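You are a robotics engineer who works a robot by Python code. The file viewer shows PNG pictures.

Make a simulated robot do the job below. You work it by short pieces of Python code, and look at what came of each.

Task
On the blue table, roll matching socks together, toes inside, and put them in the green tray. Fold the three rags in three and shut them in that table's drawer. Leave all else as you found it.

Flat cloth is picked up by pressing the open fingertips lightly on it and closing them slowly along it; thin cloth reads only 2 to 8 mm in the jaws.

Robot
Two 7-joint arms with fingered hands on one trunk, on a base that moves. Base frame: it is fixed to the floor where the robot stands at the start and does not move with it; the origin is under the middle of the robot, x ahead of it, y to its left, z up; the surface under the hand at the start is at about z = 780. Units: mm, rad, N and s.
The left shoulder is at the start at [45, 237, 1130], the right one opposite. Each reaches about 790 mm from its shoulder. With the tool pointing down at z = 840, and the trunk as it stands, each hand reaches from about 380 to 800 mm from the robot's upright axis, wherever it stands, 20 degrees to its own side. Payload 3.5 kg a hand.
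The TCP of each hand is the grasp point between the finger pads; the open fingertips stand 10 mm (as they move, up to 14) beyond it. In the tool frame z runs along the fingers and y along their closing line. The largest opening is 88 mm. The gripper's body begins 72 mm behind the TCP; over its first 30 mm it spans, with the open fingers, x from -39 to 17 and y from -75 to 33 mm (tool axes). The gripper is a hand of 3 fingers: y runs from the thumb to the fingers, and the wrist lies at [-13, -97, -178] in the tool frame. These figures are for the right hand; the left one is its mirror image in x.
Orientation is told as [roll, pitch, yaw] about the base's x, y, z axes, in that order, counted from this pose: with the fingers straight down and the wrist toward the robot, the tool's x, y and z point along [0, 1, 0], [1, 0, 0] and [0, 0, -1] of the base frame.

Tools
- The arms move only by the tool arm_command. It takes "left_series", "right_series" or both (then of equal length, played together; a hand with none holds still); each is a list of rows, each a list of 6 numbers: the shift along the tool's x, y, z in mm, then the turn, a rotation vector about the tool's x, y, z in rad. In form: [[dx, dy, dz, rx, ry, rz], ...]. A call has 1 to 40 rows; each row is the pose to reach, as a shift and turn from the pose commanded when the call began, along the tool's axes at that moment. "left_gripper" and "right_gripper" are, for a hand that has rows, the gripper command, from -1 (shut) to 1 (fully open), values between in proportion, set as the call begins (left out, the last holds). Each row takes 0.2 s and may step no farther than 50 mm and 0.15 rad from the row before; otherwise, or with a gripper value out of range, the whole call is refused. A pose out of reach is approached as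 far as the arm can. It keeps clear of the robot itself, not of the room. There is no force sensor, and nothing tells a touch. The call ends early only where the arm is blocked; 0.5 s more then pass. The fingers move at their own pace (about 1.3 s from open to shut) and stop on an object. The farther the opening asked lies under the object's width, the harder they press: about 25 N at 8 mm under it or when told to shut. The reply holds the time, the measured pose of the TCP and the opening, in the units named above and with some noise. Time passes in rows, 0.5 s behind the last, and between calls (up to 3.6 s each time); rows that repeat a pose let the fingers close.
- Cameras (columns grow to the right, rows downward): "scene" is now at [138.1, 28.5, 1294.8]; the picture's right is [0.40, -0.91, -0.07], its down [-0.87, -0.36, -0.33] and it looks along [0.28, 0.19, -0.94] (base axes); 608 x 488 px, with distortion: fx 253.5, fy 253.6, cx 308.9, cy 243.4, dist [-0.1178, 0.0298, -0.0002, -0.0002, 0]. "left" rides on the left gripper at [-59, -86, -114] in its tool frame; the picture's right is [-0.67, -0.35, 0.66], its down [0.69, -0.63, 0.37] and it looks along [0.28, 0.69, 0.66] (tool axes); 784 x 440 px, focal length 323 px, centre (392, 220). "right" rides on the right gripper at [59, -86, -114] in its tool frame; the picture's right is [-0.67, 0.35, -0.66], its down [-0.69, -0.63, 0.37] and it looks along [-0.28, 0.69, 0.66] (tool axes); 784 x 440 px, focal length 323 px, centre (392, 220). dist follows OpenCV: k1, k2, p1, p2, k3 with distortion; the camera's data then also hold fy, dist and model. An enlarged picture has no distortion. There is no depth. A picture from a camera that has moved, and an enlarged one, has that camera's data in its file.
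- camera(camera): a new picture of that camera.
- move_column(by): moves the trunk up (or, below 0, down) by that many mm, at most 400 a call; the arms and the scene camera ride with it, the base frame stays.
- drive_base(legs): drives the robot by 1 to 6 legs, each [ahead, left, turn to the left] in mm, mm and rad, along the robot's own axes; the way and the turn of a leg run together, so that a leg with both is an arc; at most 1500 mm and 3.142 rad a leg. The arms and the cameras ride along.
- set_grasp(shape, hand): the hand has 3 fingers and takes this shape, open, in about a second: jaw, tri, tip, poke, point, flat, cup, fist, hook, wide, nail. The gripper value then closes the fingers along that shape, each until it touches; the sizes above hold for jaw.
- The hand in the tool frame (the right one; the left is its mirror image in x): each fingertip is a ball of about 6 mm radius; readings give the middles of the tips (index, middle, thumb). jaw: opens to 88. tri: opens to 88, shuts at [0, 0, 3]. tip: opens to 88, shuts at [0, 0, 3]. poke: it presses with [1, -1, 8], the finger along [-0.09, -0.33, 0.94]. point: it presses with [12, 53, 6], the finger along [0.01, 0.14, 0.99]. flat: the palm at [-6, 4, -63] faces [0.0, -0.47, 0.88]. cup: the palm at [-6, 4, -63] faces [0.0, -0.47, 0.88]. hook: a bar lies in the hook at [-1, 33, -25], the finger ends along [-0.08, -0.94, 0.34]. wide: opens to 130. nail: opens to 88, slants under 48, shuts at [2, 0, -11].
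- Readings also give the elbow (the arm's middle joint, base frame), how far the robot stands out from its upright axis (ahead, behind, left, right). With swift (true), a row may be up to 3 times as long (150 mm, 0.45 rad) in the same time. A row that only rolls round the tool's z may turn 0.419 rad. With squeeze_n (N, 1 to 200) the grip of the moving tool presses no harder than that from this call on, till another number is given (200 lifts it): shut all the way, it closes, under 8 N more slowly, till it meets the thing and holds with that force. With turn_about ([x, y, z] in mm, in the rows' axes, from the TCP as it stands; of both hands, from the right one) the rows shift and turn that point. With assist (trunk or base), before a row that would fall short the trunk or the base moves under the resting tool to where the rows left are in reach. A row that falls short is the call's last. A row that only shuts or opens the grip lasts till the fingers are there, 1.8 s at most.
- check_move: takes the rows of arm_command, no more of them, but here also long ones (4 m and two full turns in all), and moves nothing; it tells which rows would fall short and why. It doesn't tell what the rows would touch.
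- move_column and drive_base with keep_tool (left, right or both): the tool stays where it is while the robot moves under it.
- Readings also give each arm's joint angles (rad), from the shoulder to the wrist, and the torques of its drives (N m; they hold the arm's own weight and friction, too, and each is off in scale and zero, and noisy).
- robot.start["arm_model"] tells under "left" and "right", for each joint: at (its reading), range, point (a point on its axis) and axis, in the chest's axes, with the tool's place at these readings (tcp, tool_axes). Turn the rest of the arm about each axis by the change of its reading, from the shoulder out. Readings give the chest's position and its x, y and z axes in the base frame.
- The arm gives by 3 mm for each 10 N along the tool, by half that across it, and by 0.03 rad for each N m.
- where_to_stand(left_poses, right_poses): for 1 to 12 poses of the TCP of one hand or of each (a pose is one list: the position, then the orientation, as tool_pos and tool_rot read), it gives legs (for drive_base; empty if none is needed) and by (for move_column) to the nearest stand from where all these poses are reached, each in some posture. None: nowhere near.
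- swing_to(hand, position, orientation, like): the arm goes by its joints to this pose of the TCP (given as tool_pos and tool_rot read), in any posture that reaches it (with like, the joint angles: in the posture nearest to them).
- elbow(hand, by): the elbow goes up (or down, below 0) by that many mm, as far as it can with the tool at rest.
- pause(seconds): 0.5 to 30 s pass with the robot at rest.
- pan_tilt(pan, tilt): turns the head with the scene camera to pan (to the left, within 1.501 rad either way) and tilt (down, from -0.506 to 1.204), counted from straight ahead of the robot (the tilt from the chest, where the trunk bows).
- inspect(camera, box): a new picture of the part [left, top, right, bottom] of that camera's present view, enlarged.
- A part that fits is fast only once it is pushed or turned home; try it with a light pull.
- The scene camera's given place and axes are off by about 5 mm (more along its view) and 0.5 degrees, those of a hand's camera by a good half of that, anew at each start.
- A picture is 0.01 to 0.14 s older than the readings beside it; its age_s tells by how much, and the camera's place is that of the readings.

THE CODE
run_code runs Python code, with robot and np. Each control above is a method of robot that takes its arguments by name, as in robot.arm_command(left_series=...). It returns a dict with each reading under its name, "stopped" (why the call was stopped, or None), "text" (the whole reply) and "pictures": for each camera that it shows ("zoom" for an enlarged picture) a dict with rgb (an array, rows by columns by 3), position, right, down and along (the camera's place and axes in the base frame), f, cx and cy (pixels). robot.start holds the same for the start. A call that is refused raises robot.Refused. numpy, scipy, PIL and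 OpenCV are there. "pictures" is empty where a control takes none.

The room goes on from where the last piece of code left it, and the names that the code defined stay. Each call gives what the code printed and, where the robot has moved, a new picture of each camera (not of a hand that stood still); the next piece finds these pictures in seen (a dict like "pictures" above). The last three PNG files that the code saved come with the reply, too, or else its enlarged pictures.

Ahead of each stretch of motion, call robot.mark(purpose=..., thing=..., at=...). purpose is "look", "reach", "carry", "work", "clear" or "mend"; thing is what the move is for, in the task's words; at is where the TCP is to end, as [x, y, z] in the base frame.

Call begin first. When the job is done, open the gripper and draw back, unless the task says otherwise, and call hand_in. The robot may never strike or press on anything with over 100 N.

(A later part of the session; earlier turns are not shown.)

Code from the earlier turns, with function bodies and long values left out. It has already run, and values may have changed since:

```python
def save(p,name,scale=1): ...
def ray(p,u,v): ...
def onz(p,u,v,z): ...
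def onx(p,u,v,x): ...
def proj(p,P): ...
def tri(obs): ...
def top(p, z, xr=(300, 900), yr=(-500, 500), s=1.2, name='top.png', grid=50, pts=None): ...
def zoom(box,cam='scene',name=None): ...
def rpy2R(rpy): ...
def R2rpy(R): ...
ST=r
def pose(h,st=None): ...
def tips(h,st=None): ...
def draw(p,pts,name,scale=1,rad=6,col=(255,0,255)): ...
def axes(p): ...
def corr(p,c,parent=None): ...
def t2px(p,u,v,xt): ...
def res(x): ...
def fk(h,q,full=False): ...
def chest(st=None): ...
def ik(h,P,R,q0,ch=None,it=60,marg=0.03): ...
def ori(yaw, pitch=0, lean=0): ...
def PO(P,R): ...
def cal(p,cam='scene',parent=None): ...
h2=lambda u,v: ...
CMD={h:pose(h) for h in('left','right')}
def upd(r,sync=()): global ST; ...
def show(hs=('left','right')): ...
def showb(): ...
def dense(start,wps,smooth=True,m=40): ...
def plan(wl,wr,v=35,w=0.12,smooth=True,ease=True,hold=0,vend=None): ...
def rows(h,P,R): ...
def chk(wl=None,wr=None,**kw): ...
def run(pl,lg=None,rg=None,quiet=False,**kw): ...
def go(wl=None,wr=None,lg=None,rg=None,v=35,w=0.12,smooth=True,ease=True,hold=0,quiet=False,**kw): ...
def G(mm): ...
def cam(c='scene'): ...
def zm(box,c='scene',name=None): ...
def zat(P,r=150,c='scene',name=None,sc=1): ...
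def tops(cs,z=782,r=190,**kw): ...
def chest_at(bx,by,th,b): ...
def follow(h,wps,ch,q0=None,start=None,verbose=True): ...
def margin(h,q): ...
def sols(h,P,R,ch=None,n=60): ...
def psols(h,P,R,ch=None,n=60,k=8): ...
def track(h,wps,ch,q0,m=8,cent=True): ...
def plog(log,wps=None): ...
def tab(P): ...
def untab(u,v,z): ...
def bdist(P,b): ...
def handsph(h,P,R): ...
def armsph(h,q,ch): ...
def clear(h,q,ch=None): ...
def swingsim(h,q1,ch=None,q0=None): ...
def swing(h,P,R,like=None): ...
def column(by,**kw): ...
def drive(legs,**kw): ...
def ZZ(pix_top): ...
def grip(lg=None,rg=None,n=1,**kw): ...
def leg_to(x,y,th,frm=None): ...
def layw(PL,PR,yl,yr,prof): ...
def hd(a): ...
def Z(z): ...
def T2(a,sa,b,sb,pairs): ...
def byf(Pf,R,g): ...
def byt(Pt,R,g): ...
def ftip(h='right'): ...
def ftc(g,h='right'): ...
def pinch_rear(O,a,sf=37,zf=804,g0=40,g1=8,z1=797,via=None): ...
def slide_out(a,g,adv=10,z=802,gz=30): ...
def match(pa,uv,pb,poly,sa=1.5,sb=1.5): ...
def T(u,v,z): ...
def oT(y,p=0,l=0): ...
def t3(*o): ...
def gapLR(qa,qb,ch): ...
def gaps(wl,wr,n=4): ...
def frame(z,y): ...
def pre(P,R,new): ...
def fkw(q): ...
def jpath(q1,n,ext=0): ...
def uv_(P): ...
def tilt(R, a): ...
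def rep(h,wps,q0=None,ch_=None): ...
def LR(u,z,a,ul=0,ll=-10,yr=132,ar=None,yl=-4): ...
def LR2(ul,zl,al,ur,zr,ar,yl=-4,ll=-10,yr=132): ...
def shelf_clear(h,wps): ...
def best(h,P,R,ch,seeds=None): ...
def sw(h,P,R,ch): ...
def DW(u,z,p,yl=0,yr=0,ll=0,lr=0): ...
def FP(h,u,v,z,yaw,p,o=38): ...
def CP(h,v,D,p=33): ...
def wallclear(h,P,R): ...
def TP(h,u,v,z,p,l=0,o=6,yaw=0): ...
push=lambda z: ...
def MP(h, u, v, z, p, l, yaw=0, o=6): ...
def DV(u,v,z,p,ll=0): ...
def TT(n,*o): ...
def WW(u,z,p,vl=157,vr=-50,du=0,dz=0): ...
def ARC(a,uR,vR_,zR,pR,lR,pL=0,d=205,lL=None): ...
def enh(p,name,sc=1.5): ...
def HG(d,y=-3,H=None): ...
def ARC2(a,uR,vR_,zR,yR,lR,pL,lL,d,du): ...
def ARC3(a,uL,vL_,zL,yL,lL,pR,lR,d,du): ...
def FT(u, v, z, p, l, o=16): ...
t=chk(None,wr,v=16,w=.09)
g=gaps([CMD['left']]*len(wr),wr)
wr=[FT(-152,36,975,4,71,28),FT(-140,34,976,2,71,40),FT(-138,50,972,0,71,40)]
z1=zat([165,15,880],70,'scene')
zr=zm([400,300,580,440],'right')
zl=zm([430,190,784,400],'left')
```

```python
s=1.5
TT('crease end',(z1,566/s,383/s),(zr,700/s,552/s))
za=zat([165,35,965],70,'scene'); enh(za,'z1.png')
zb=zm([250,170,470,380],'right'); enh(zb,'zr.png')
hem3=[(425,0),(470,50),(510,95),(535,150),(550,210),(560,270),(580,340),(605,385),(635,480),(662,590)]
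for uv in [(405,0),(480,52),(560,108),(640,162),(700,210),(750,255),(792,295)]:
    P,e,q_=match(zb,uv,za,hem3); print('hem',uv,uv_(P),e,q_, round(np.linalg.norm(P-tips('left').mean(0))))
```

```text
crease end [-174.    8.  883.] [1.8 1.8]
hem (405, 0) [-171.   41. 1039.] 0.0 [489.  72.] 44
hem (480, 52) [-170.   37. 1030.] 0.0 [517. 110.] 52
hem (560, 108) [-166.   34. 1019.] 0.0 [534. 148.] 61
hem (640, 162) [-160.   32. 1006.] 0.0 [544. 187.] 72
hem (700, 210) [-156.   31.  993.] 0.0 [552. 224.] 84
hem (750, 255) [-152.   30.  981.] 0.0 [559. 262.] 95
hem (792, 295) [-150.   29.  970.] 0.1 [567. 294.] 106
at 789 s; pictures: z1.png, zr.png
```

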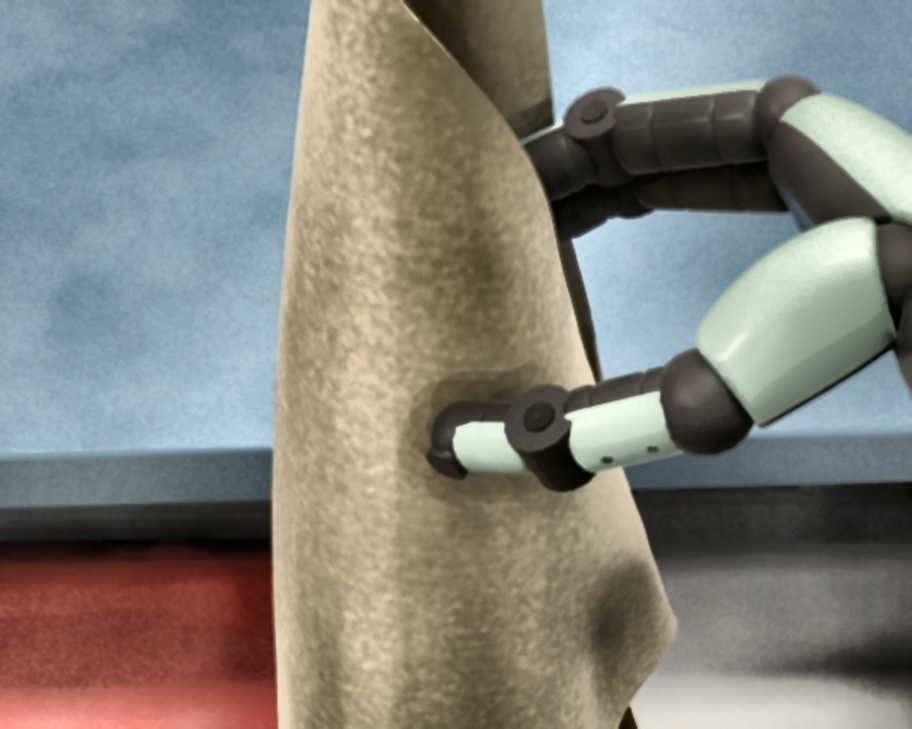

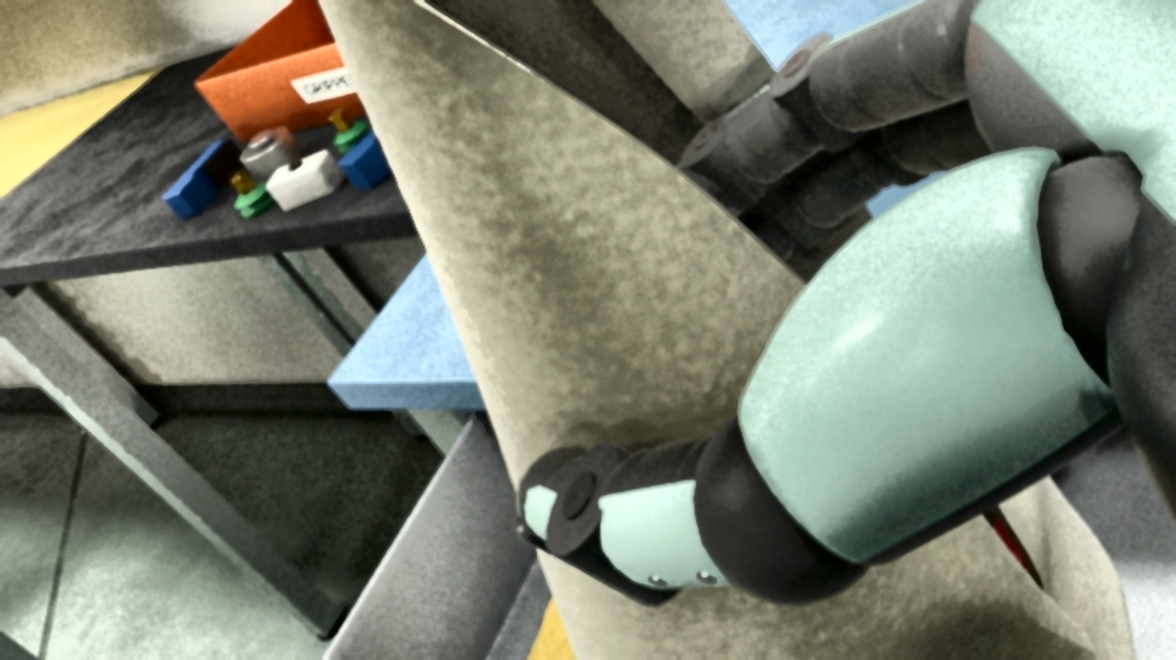

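```python
wr=[(T(-167,43,976),oT(0,-5,72)),(T(-169,37,977),oT(0,-10,73))]
robot.mark(purpose='mend',thing='white rag',at=[float(x) for x in wr[-1][0]])
go(None,wr,rg=G(4),v=3,w=.03,ease=False,hold=1)
za=zat([165,35,965],70,'scene'); enh(za,'z1.png')
zb=zm([250,170,470,380],'right'); enh(zb,'zr.png')
print([uv_(t_).tolist() for t_ in tips('right')])
```

```text
right [162.6  22.2 978. ] rpy [74.  3. 12.] err [ 0.2 -0.8  1. ] [ 0.007 -0.002  0.   ] gap 5.3 elbow [-77.0, -335.0, 874.0] q [ 0.76  0.49 -0.34  1.96  1.44 -1.08  1.42]
[[-165.0, 40.0, 981.0], [-165.0, 35.0, 969.0], [-174.0, 35.0, 979.0]]
at 792 s; pictures: scene, right, z1.png, zr.png
```

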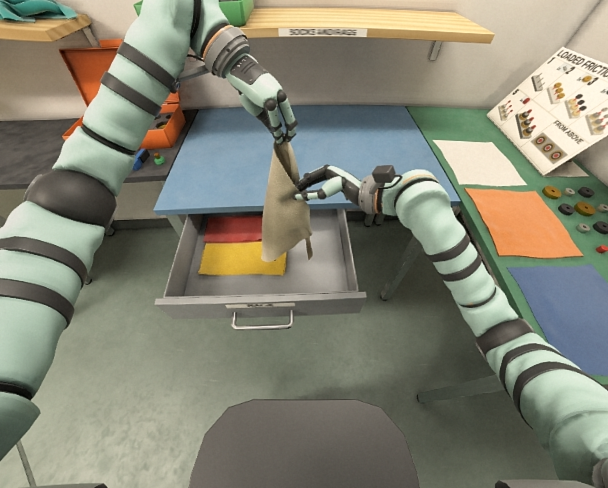

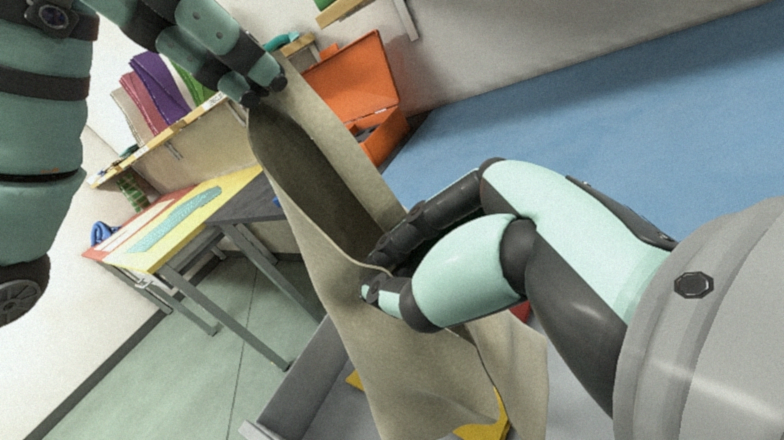

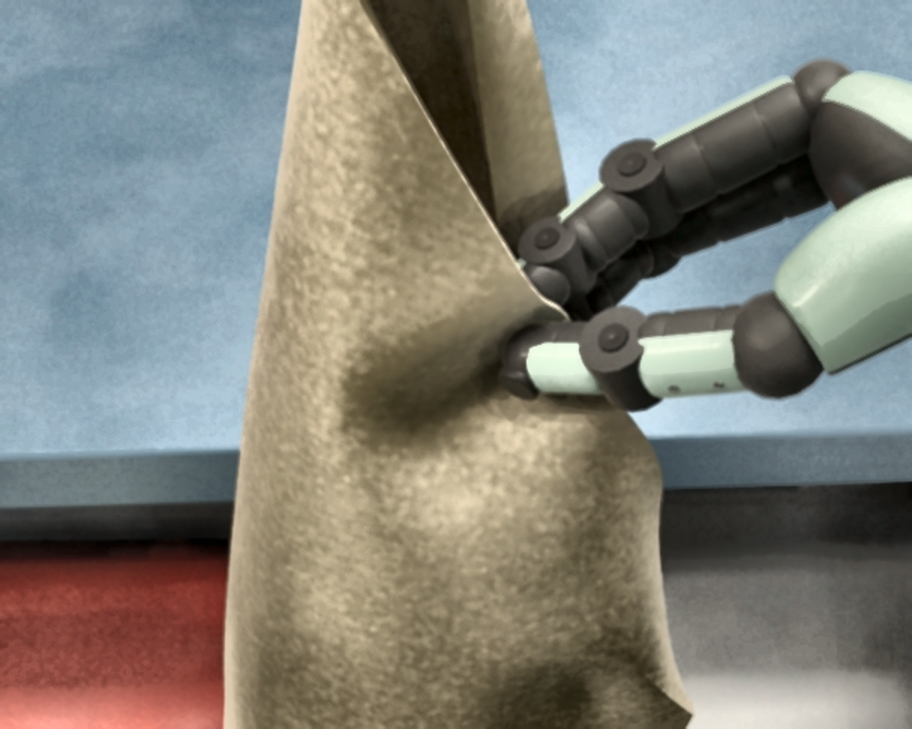

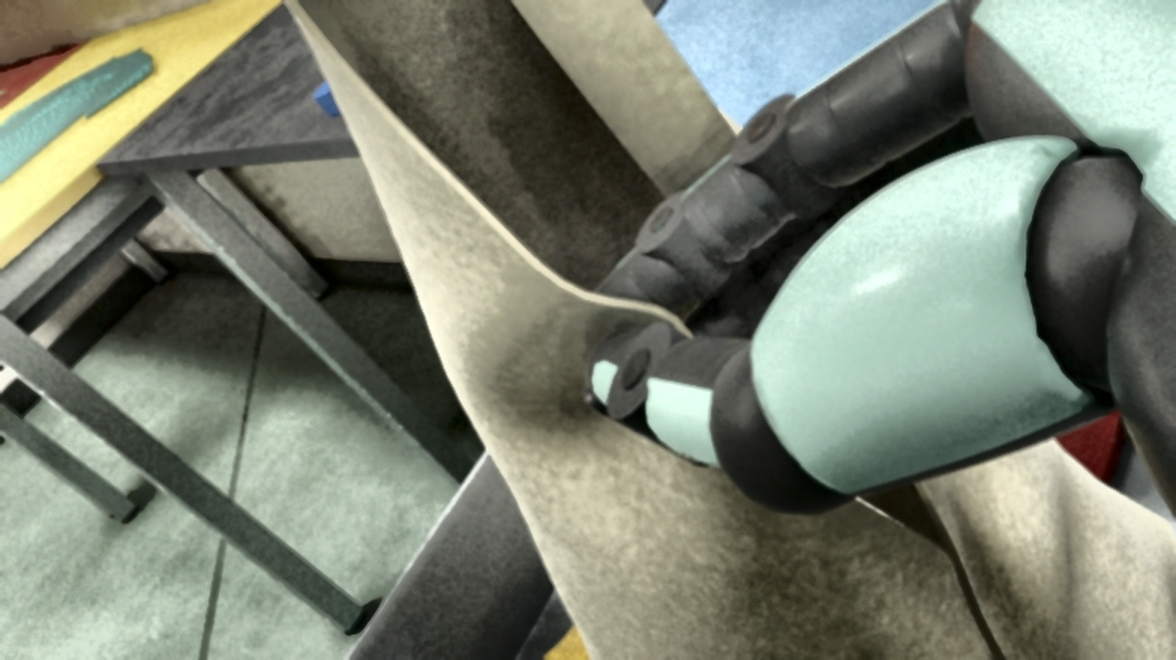

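```python
r=robot.camera(camera='right')
print([k for k in r.keys()])
print(r.get('right_fingertips'),r.get('right_finger_gap'),ST['right_fingertips'],ST['left_fingertips'])
zb=zm([330,230,430,330],'right'); enh(zb,'zr.png')
za=zat([160,15,965],35,'scene'); enh(za,'z1.png')
```

```text
['stopped', 'text', 'taken', 'pictures']
None None [[4.1, 4.3, 2.1], [-9.0, 4.2, 0.7], [0.5, -5.1, -0.1]] [[-4.7, -4.0, 1.0], [8.4, 2.3, 4.9], [2.8, -4.0, 1.6]]
at 794 s; pictures: zr.png, z1.png
```

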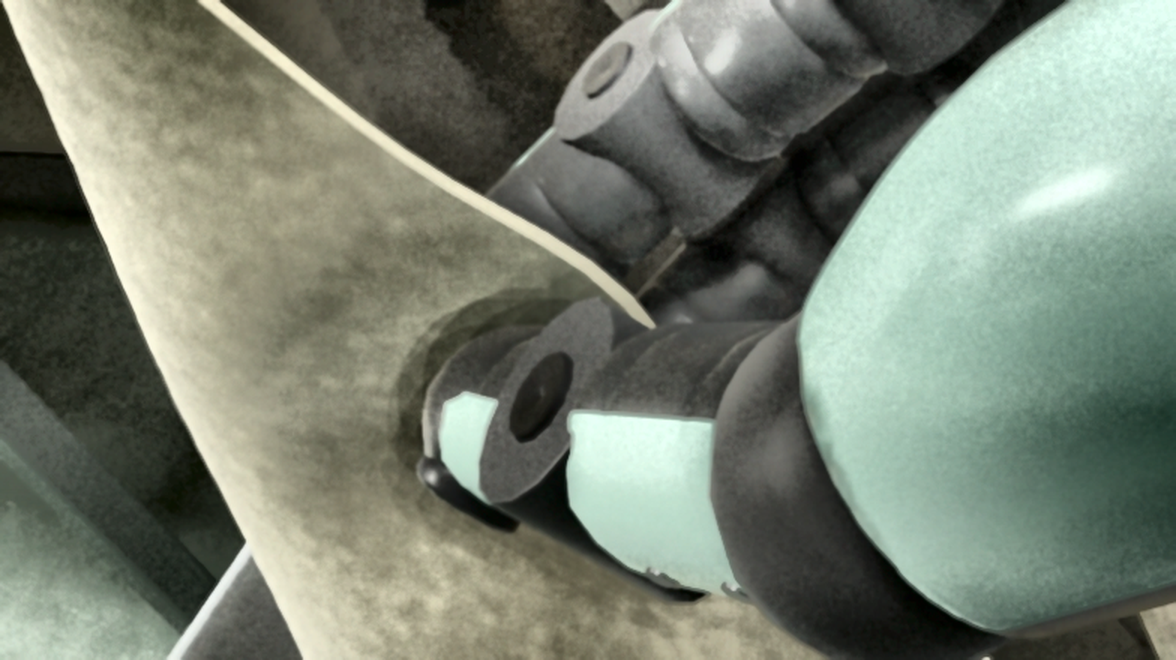

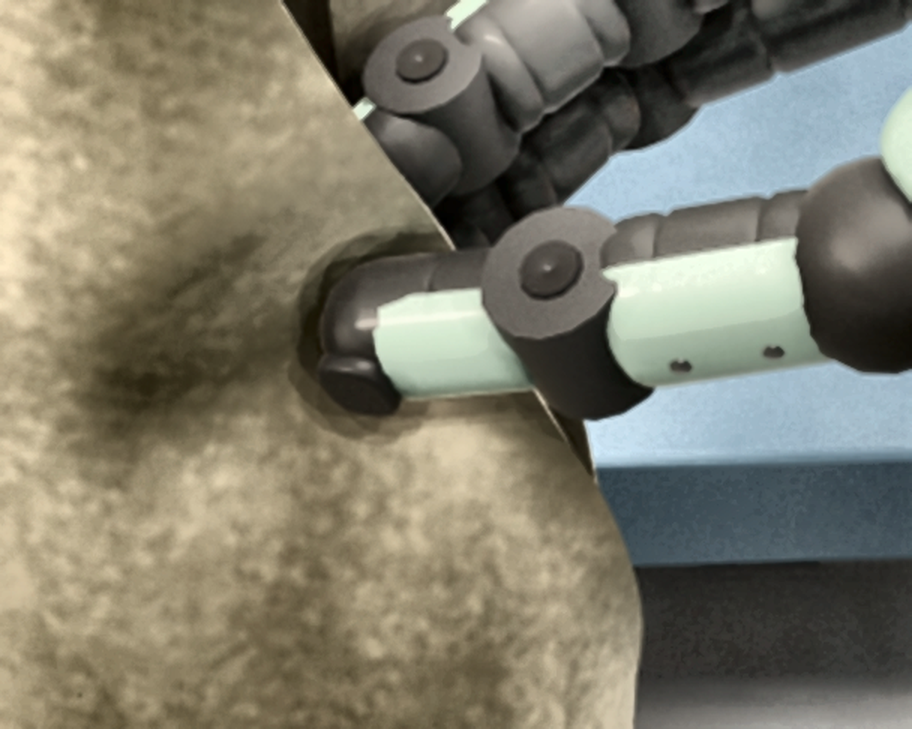

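```python
wr=[(T(-172,24,947),oT(0,-10,72)),(T(-176,12,915),oT(0,-10,73))]
robot.mark(purpose='mend',thing='white rag',at=[float(x) for x in T(-178,0,890)])
go(None,wr,v=7,w=.03)
za=zat([160,0,900],60,'scene'); enh(za,'z1.png')
zb=zm([280,190,520,420],'right'); enh(zb,'zr.png')
print([uv_(t_).tolist() for t_ in tips('right')],ST['right_fingertips'])
```

```text
right [156.1  -2.1 915.6] rpy [73.  3. 12.] err [-0.5  0.2  0.6] [ 0.    -0.002 -0.001] gap 0.3 elbow [-117.0, -349.0, 852.0] q [ 0.61  0.5  -0.34  1.92  1.5  -0.99  1.18]
[[-172.0, 17.0, 919.0], [-173.0, 13.0, 906.0], [-185.0, 14.0, 914.0]] [[4.9, 5.3, 2.8], [-8.9, 3.9, 3.3], [-0.9, -7.9, 3.2]]
at 798 s; pictures: scene, right, z1.png, zr.png
```

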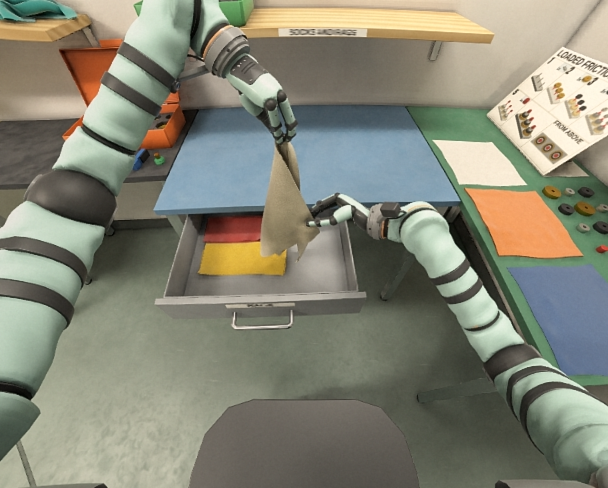

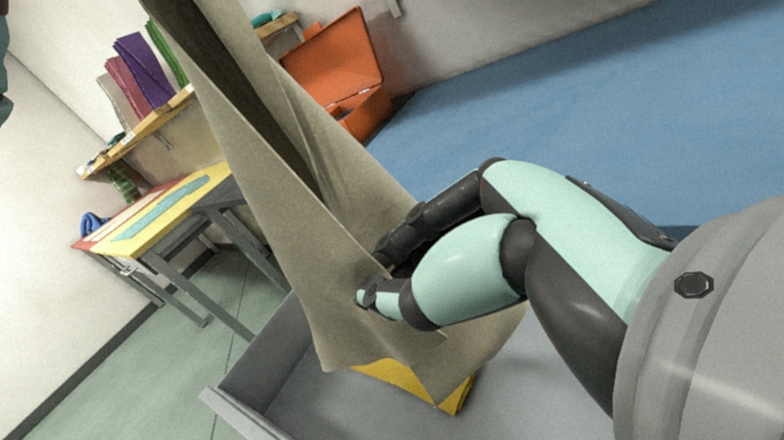

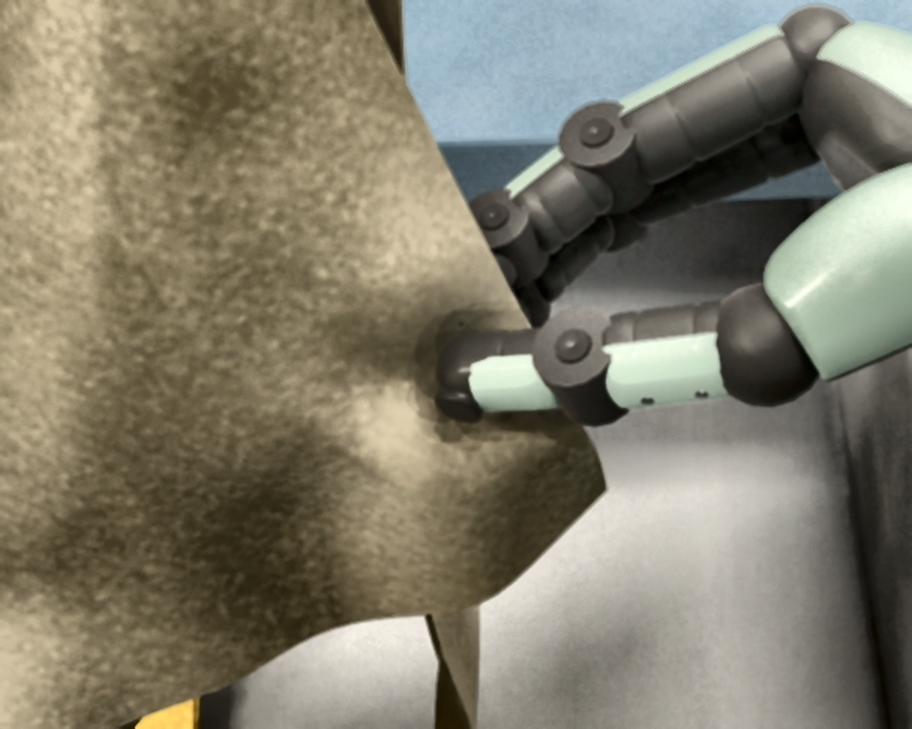

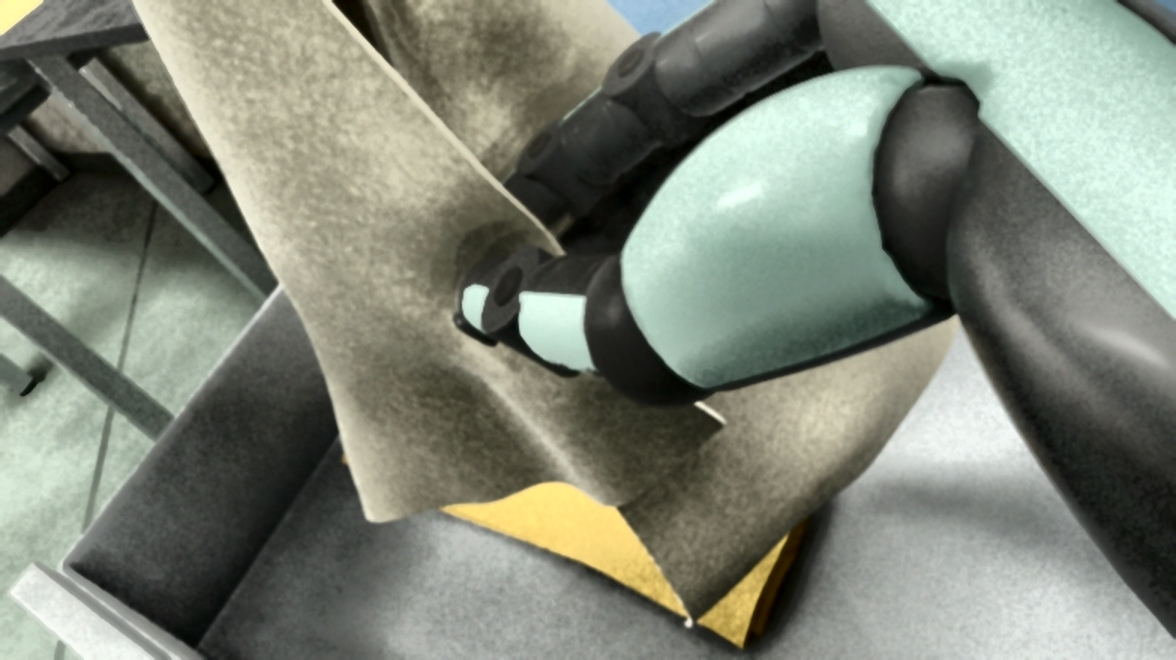

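```python
za=zat([160,0,900],60,'scene'); enh(za,'z1.png')
zb=zm([280,190,520,420],'right'); enh(zb,'zr.png')
s=1.5
Cn=TT('corner',(za,606/s,490/s),(zb,724/s,422/s))
P,R=pose('right'); print('corner in tool',(R.T@(Cn-P)).round(1))
hem4=[(405,75),(445,160),(490,245),(530,325),(583,425),(600,465),(606,490)]
for uv in [(330,0),(400,72),(470,150),(530,212),(558,250),(700,404)]:
    Q,e,q_=match(zb,uv,za,hem4); print('hem',uv,uv_(Q),e,q_,(R.T@(Q-P)).round(1))
```

```text
corner [-179.  -10.  877.] [1.2 1.2]
corner in tool [-43.6  -3.9  -9. ]
hem (330, 0) [-169.   23.  965.] 0.2 [405.  75.] [50.4  6.8 -5.3]
hem (400, 72) [-170.   18.  951.] 0.0 [437. 142.] [35.7  6.1 -5.6]
hem (470, 150) [-172.   12.  936.] 0.1 [476. 219.] [19.8  3.6 -6.6]
hem (530, 212) [-173.    8.  924.] 0.1 [505. 275.] [ 6.3  2.6 -7.3]
hem (558, 250) [-175.    5.  917.] 0.1 [524. 314.] [-0.9  0.2 -7.9]
hem (700, 404) [-179.   -8.  884.] 0.0 [596. 457.] [-36.   -4.1  -9.7]
at 802 s; pictures: z1.png, zr.png
```

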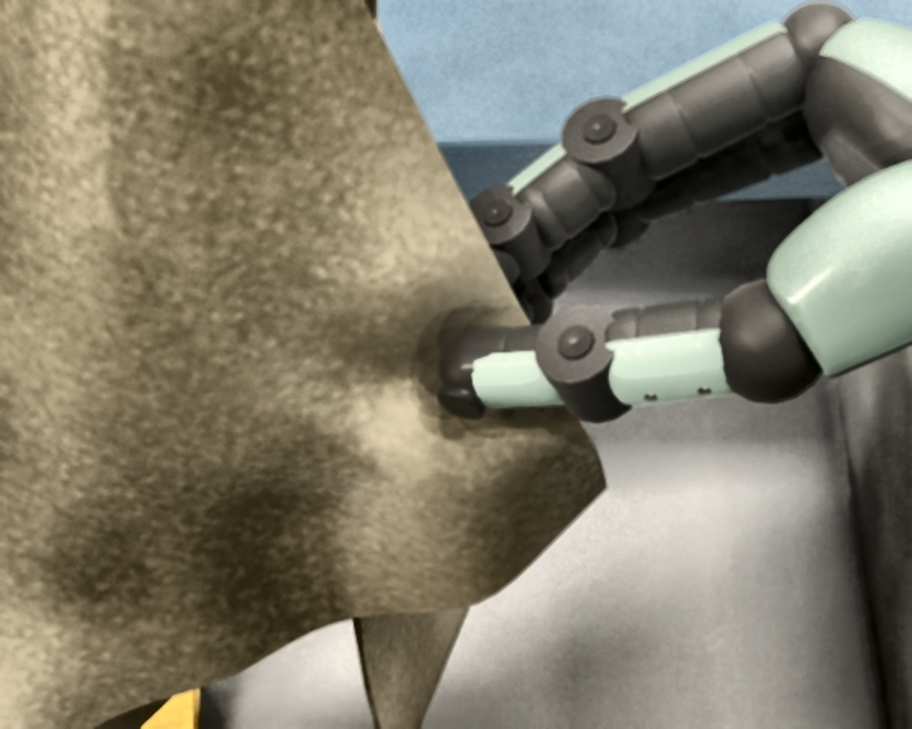

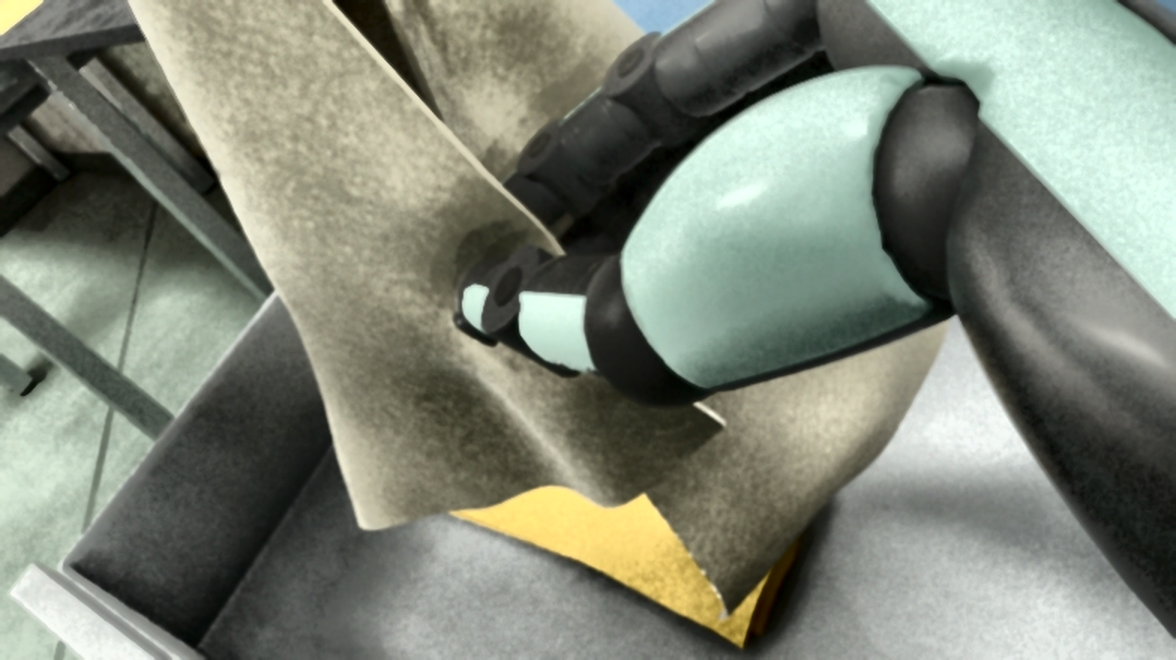

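```python
P,R=CMD['right']
wr=[(P+R@np.array([-25,-2,-0.5]),R)]
robot.mark(purpose='mend',thing='white rag',at=[float(x) for x in wr[-1][0]])
go(None,wr,v=7)
grip(rg=-1,squeeze_n=14)
zb=zm([300,210,480,380],'right'); enh(zb,'zr.png')
print(uv_(CMD['right'][0]),np.linalg.norm(CMD['right'][0]-CMD['left'][0]),ST['right_fingertips'])
S_=[]
for a_,uL,vL_,zL,yL,lL,pR,lR,d,du in [(64,-152,70,1066,-100,12,-6,62,197,-24),(45,-158,100,1048,-66,9,0,44,200,-15),(23,-167,132,1020,-32,4,6,22,205,-6),(0,-178,163,995,0,0,10,0,210,0)]:
    S_.append(ARC3(a_,uL,vL_,zL,yL,lL,pR,lR,d,du))
wl=[s[0] for s in S_]; wr=[s[1] for s in S_]
t=chk(wl,wr,v=24,w=.13); g=gaps(wl,wr); print(g)
if 'short' not in t and min(g[0])>5 and np.linalg.norm(tips('right')[0]-tips('right')[2])<15:
    robot.mark(purpose='mend',thing='white rag',at=[float(x) for x in wr[-1][0]])
    go(wl,wr,v=24,w=.13)
```

```text
right [154.5 -10.3 892.3] rpy [73.  3. 12.] err [-0.6  0.2  1. ] [ 0.    -0.002 -0.001] gap 0.3 elbow [-131.0, -349.0, 842.0] q [ 0.56  0.49 -0.32  1.89  1.53 -0.97  1.08]
right [154.4 -10.2 892.5] rpy [73.  3. 12.] err [-0.7  0.3  1.2] [ 0.    -0.002 -0.001] gap 0.0 elbow [-131.0, -349.0, 842.0] q [ 0.56  0.49 -0.32  1.89  1.53 -0.97  1.08]
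dt 0.5
[-178.    4.  891.] 192.66989827238365 [[5.4, 4.5, 3.1], [-9.3, 0.6, 2.5], [1.2, -6.9, 2.0]]
19 rows: every row is in reach
left fingertips at the last pose, as now bent (base frame): [[144.0, 144.0, 993.0], [150.0, 157.0, 991.0], [143.0, 152.0, 992.0]]
right fingertips at the last pose, as now bent (base frame): [[161.0, -56.0, 993.0], [159.0, -70.0, 994.0], [150.0, -61.0, 992.0]]
([166, 166, 164, 162, 159, 157, 154, 153, 151, 151, 151, 143, 120, 96, 72, 50, 40], [194, 196, 197, 198, 200, 200, 200, 200, 201, 202, 203, 205, 205, 206, 207, 209, 210])
left [147.  147.4 995.8] rpy [ -1. -12.   3.] err [-0.5 -1.   0.8] [-0.013 -0.01   0.001] gap 0.0 elbow [-20.0, 432.0, 1084.0] q [ 1.39  1.06 -0.83  2.33  1.58 -2.17  2.18]
right [157.  -59.7 996.4] rpy [  0. -10.   3.] err [-0.4  1.6  1.4] [ 0.002 -0.005  0.002] gap 0.0 elbow [22.0, -345.0, 1048.1] q [ 1.4   0.75 -0.79  2.18  1.6  -2.36  2.19]
at 809 s; pictures: scene, right, left, zr.png
```

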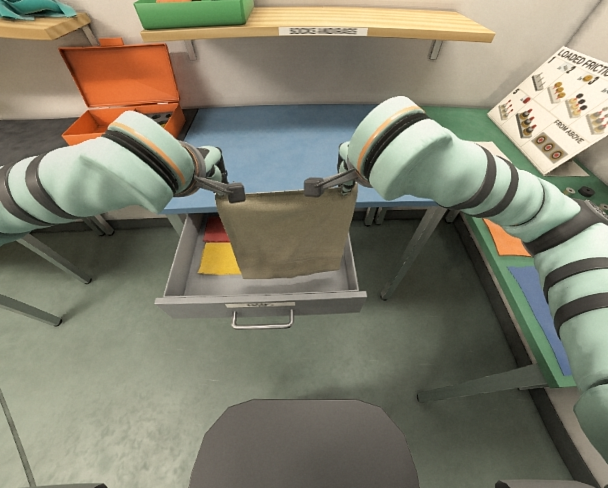

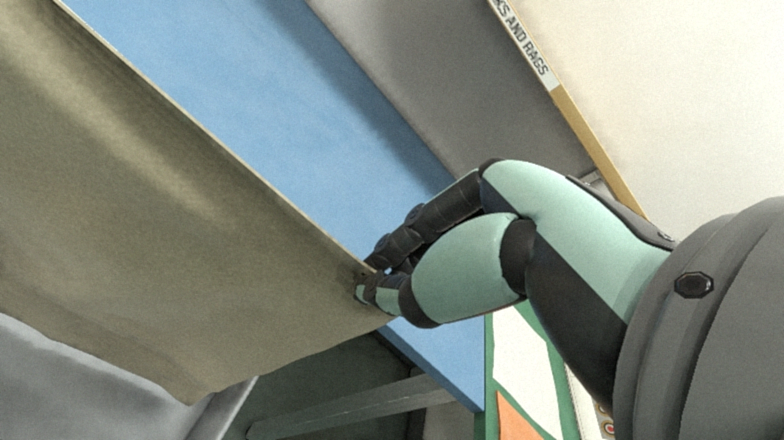

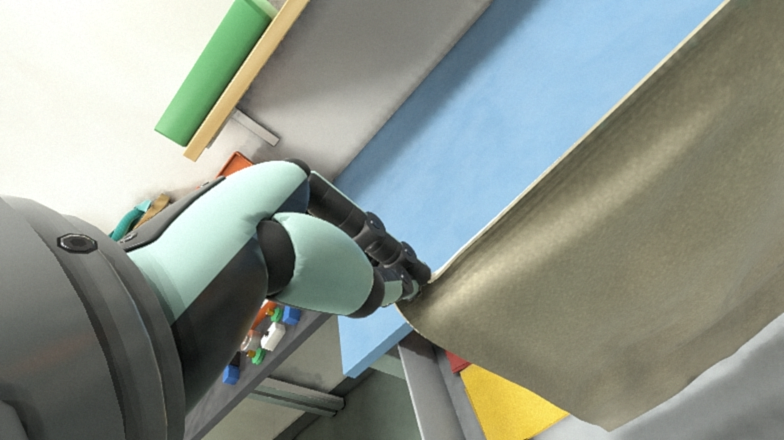

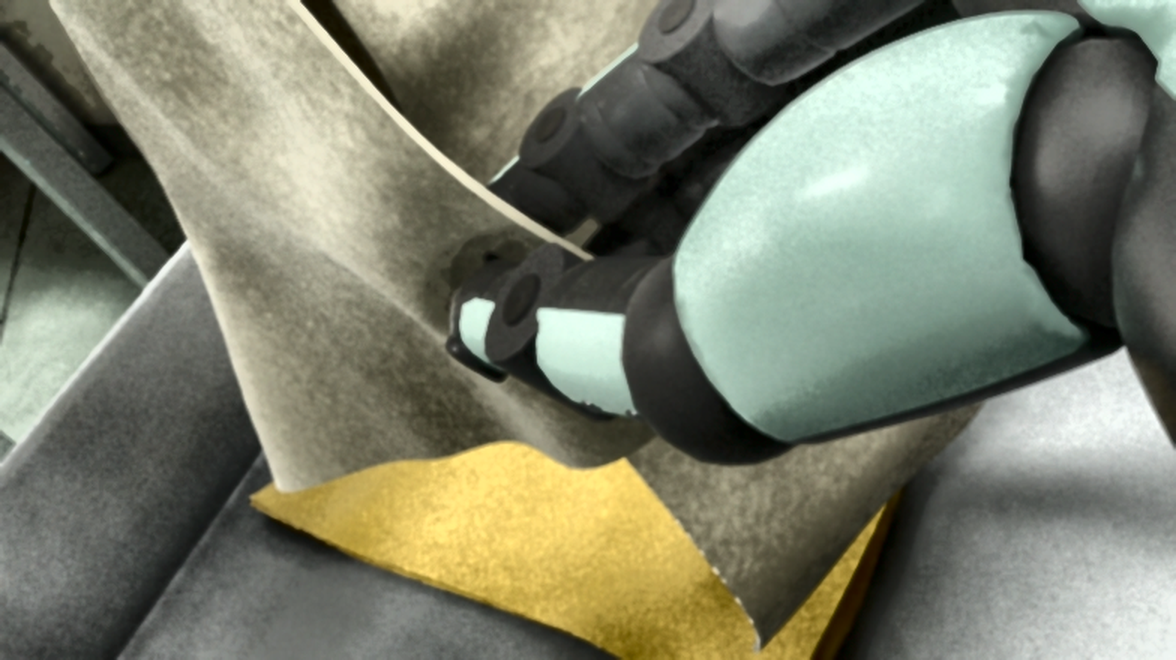

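```python
z1=zat([160,40,830],190,'scene','z1.png',1.5)
zl=zm([380,160,784,440],'left'); save(zl,'zl.png',1.5)
zr=zm([0,160,404,440],'right'); save(zr,'zr.png',1.5)
print(ST['left_fingertips'],ST['right_fingertips'])
```

```text
[[-6.3, 0.1, 3.4], [8.4, 2.3, 4.9], [1.8, 0.5, 1.1]] [[4.3, 4.2, 3.5], [-9.5, -0.4, 2.1], [2.7, -7.2, 1.8]]
at 810 s; pictures: z1.png, zl.png, zr.png
```

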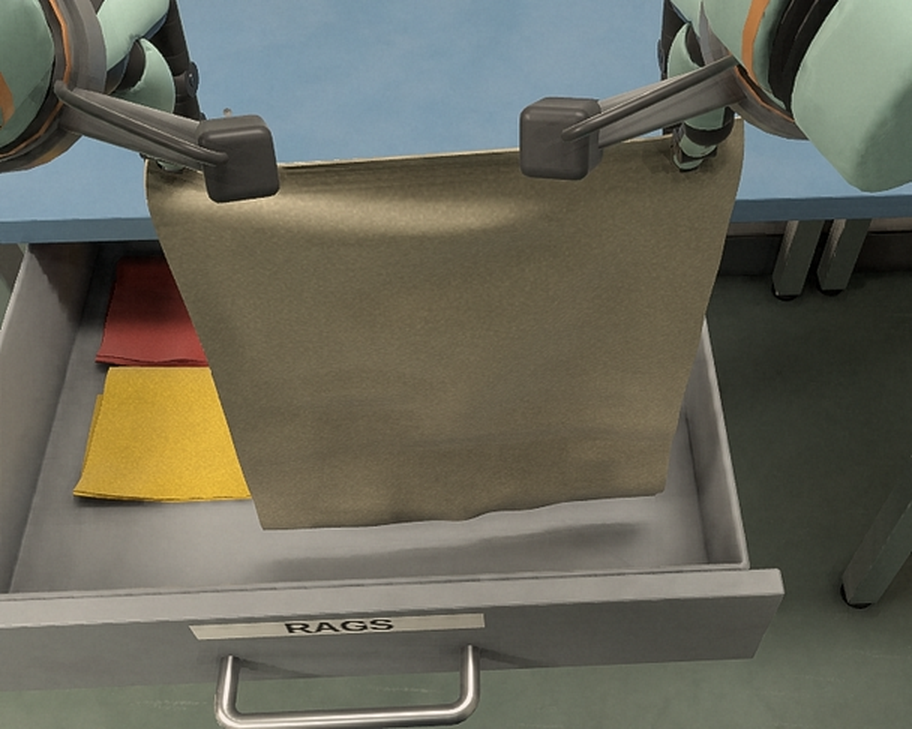

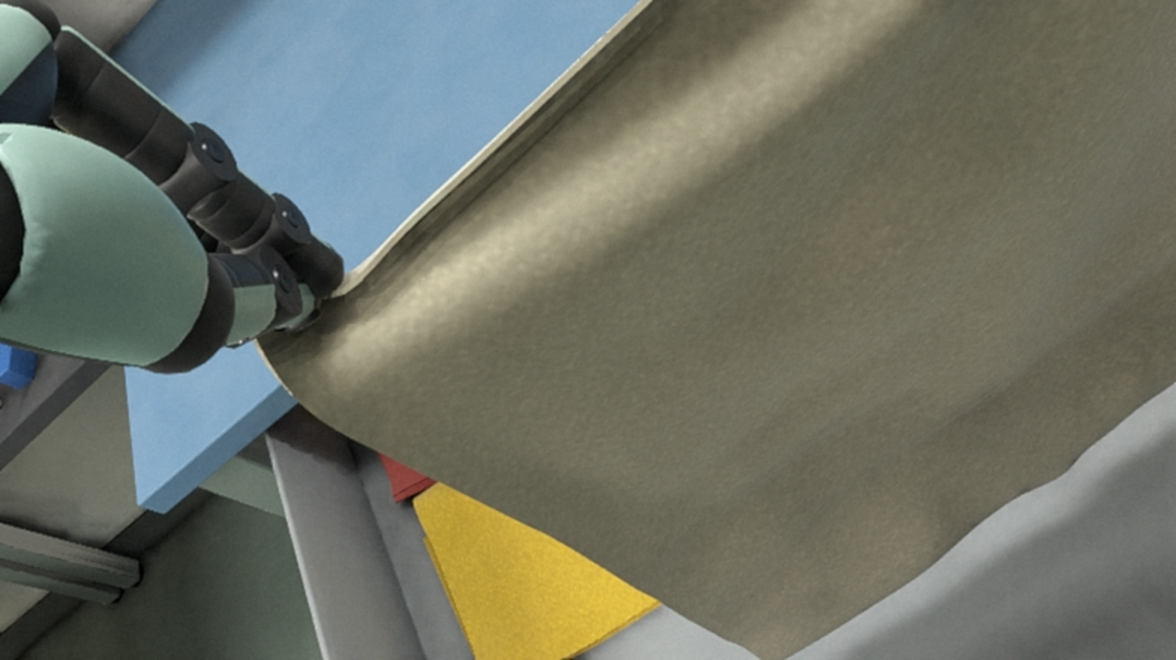

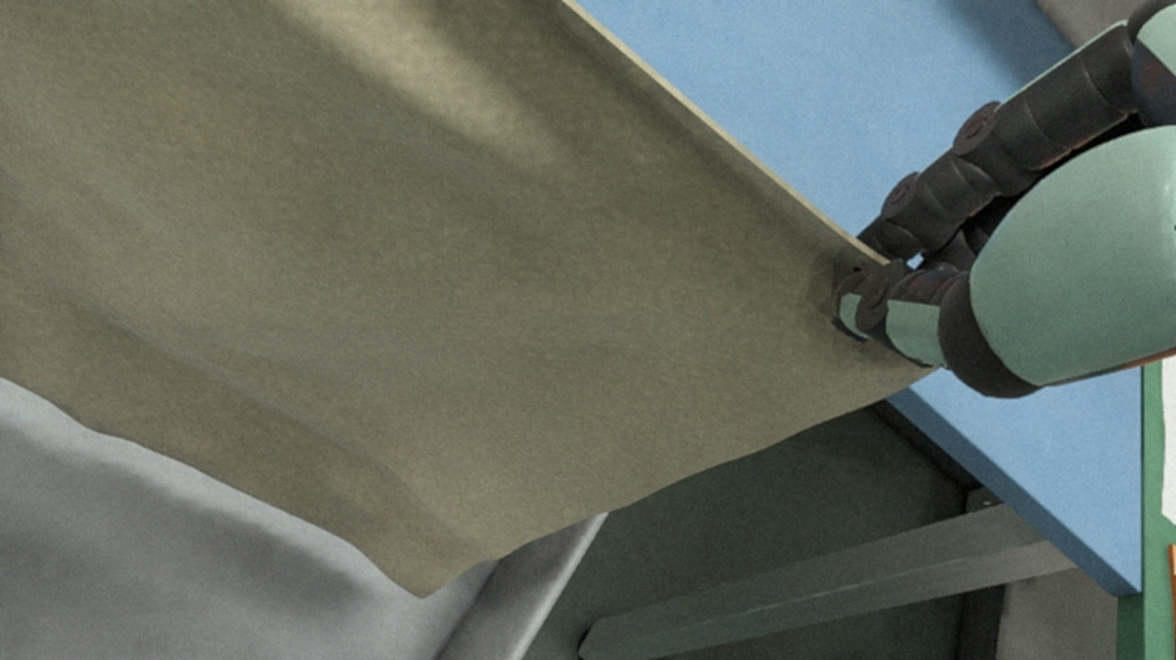

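```python
s=1.5
pl=cam('left')
zl2=zm([540,360,700,440],'left'); save(zl2,'zl2.png',1.5)
z1=zat([160,40,830],190,'scene','z1.png',1.5)
zr=zm([0,160,404,440],'right')
BR=TT('bottom-right',(z1,664/s,491/s),(zr,425/s,597/s))
BL=TT('bottom-left',(z1,262/s,528/s),(pl,608,431))
print(np.linalg.norm(BL-BR))
for h in ('left','right'): print([uv_(t_).tolist() for t_ in tips(h)])
q=zm([370,260,450,350],'left'); enh(q,'q.png')
```

```text
bottom-right [-185.  -65.  709.] [0.1 0.1]
bottom-left [-185.  191.  682.] [0.8 0.8]
257.1589002931845
[[-178.0, 156.0, 993.0], [-175.0, 170.0, 991.0], [-178.0, 164.0, 995.0]]
[[-174.0, -41.0, 994.0], [-178.0, -55.0, 994.0], [-185.0, -43.0, 993.0]]
at 810 s; pictures: zl2.png, z1.png, q.png
```

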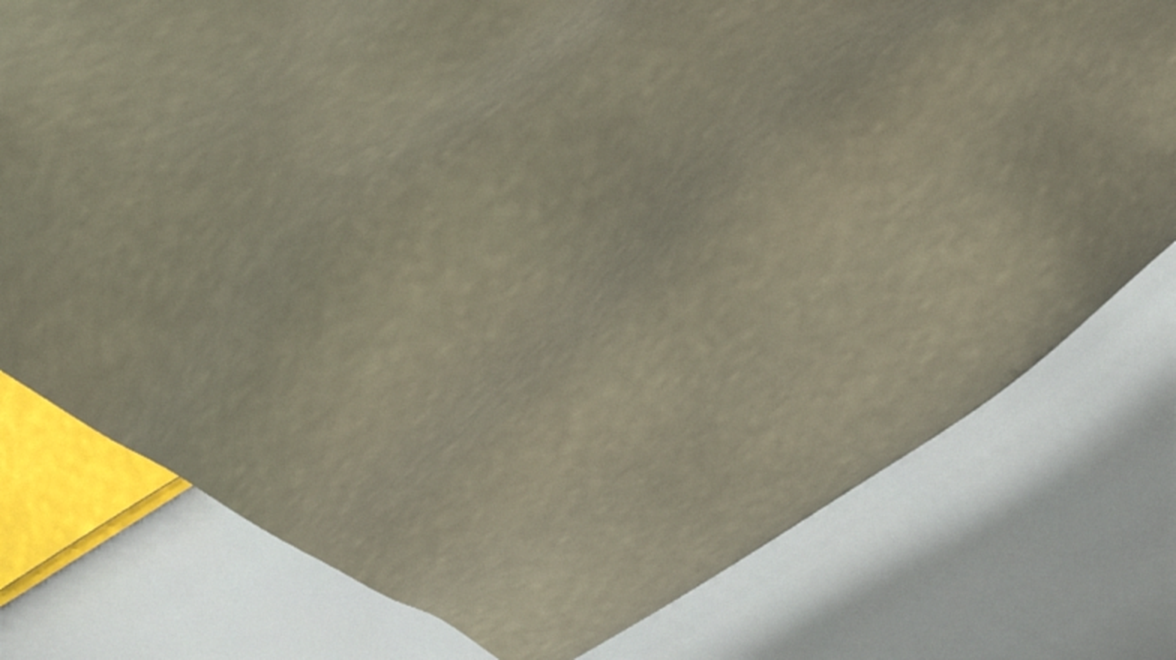

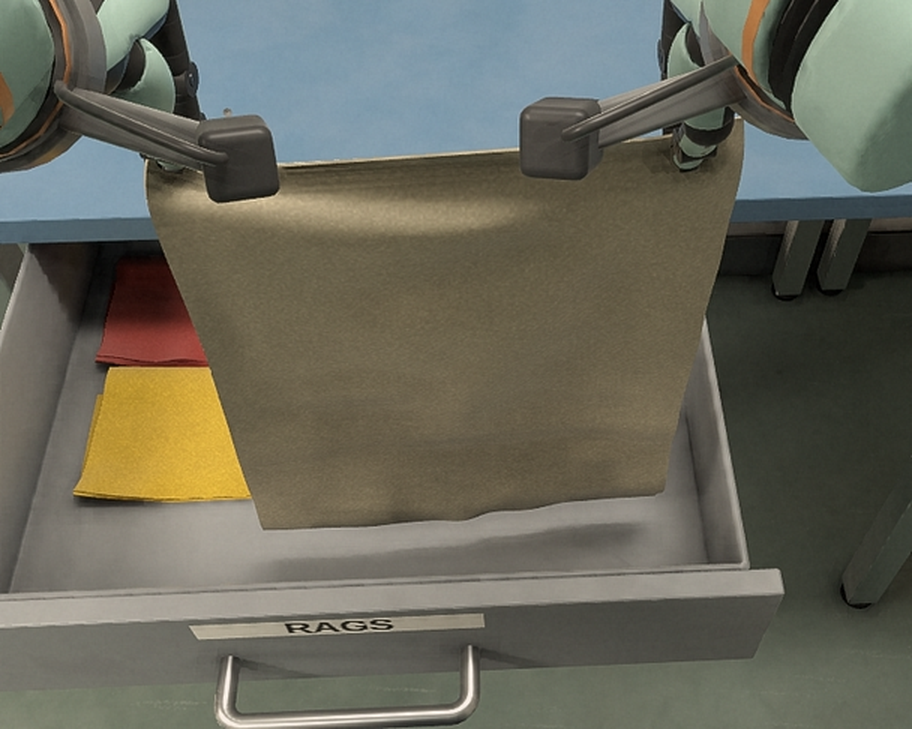

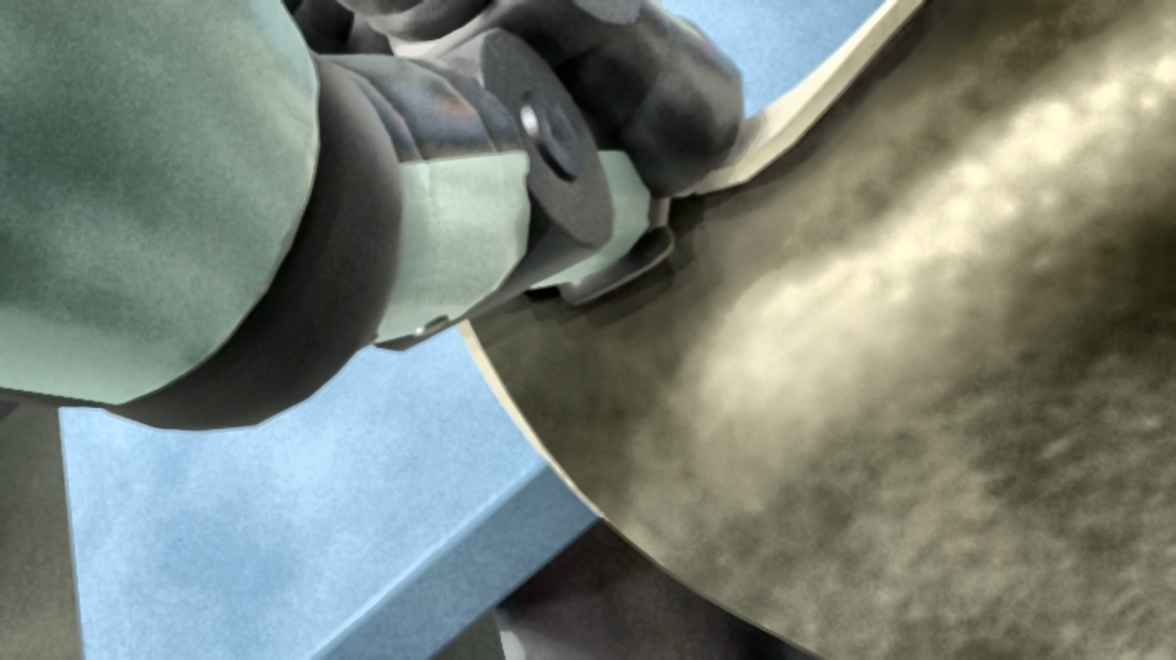

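```python
ZB=662.0
def DZ(u,H,p,du=0,dH=0,sep=206): return (T(u,161,ZB+H+3),oT(0,p)),(T(u+du,161-sep,ZB+H+3-12+dH),oT(0,p))
S_=[DZ(-202,327,-1,dH=6,sep=207),DZ(-229,324,-12)]
wl=[s[0] for s in S_]; wr=[s[1] for s in S_]
rep('left',wl); rep('right',wr)
t=chk(wl,wr,v=7,w=.05); g=gaps(wl,wr); print(g)
if 'short' not in t and min(g[0])>5:
    robot.mark(purpose='work',thing='white rag',at=[float(x) for x in wl[-1][0]])
    go(wl,wr,v=7,w=.05)
    pl=cam('left'); pr=cam('right')
    z1=zat([120,40,760],190,'scene','z1.png',1.5)
    print(ST['left_fingertips'],ST['right_fingertips'])
```

```text
left [-202.  161.  992.] e 0.1 0.0 margin 0.26 q [ 1.52  1.11 -0.92  2.26  1.84 -2.1   2.16] wrist [  29.  154. 1171.] elbow [ -20.  431. 1117.]
left [-229.  161.  989.] e 0.0 0.0 margin 0.3 q [ 1.63  1.15 -1.02  2.22  2.04 -2.02  2.13] wrist [  38.  154. 1183.] elbow [ -23.  432. 1143.]
right [-202.  -46.  986.] e 0.0 0.0 margin 0.38 q [ 1.55  0.85 -0.94  2.13  1.8  -2.2   2.2 ] wrist [  40.  -79. 1166.] elbow [  23. -356. 1095.]
right [-229.  -45.  977.] e 0.0 0.0 margin 0.42 q [ 1.66  0.9  -1.06  2.1   1.98 -2.07  2.17] wrist [  49.  -77. 1171.] elbow [  20. -360. 1127.]
10 rows: every row is in reach
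left fingertips at the last pose, as now bent (base frame): [[96.0, 139.0, 986.0], [97.0, 154.0, 984.0], [96.0, 146.0, 987.0]]
right fingertips at the last pose, as now bent (base frame): [[109.0, -57.0, 974.0], [106.0, -71.0, 976.0], [98.0, -60.0, 977.0]]
([39, 37, 37, 37], [209, 207, 206, 206])
left [ 96.1 143.6 988.5] rpy [-0. 12.  3.] err [-0.6 -0.4 -0.5] [-0.002 -0.002  0.005] gap 0.0 elbow [-18.0, 428.0, 1120.0] q [ 1.53  1.09 -0.89  2.23  2.09 -2.17  2.22]
right [106.2 -60.6 978.2] rpy [ 0. 12.  3.] err [-0.2  1.1  1.2] [ 0.    -0.003 -0.003] gap 0.0 elbow [25.0, -348.0, 1086.0] q [ 1.52  0.81 -0.87  2.1   2.07 -2.34  2.3 ]
[[-4.4, -0.6, 4.0], [10.6, 1.4, 4.5], [1.8, 0.5, 1.1]] [[4.3, 4.2, 3.5], [-9.5, -0.4, 2.1], [2.1, -6.5, 2.7]]
at 813 s; pictures: scene, right, left, z1.png
```

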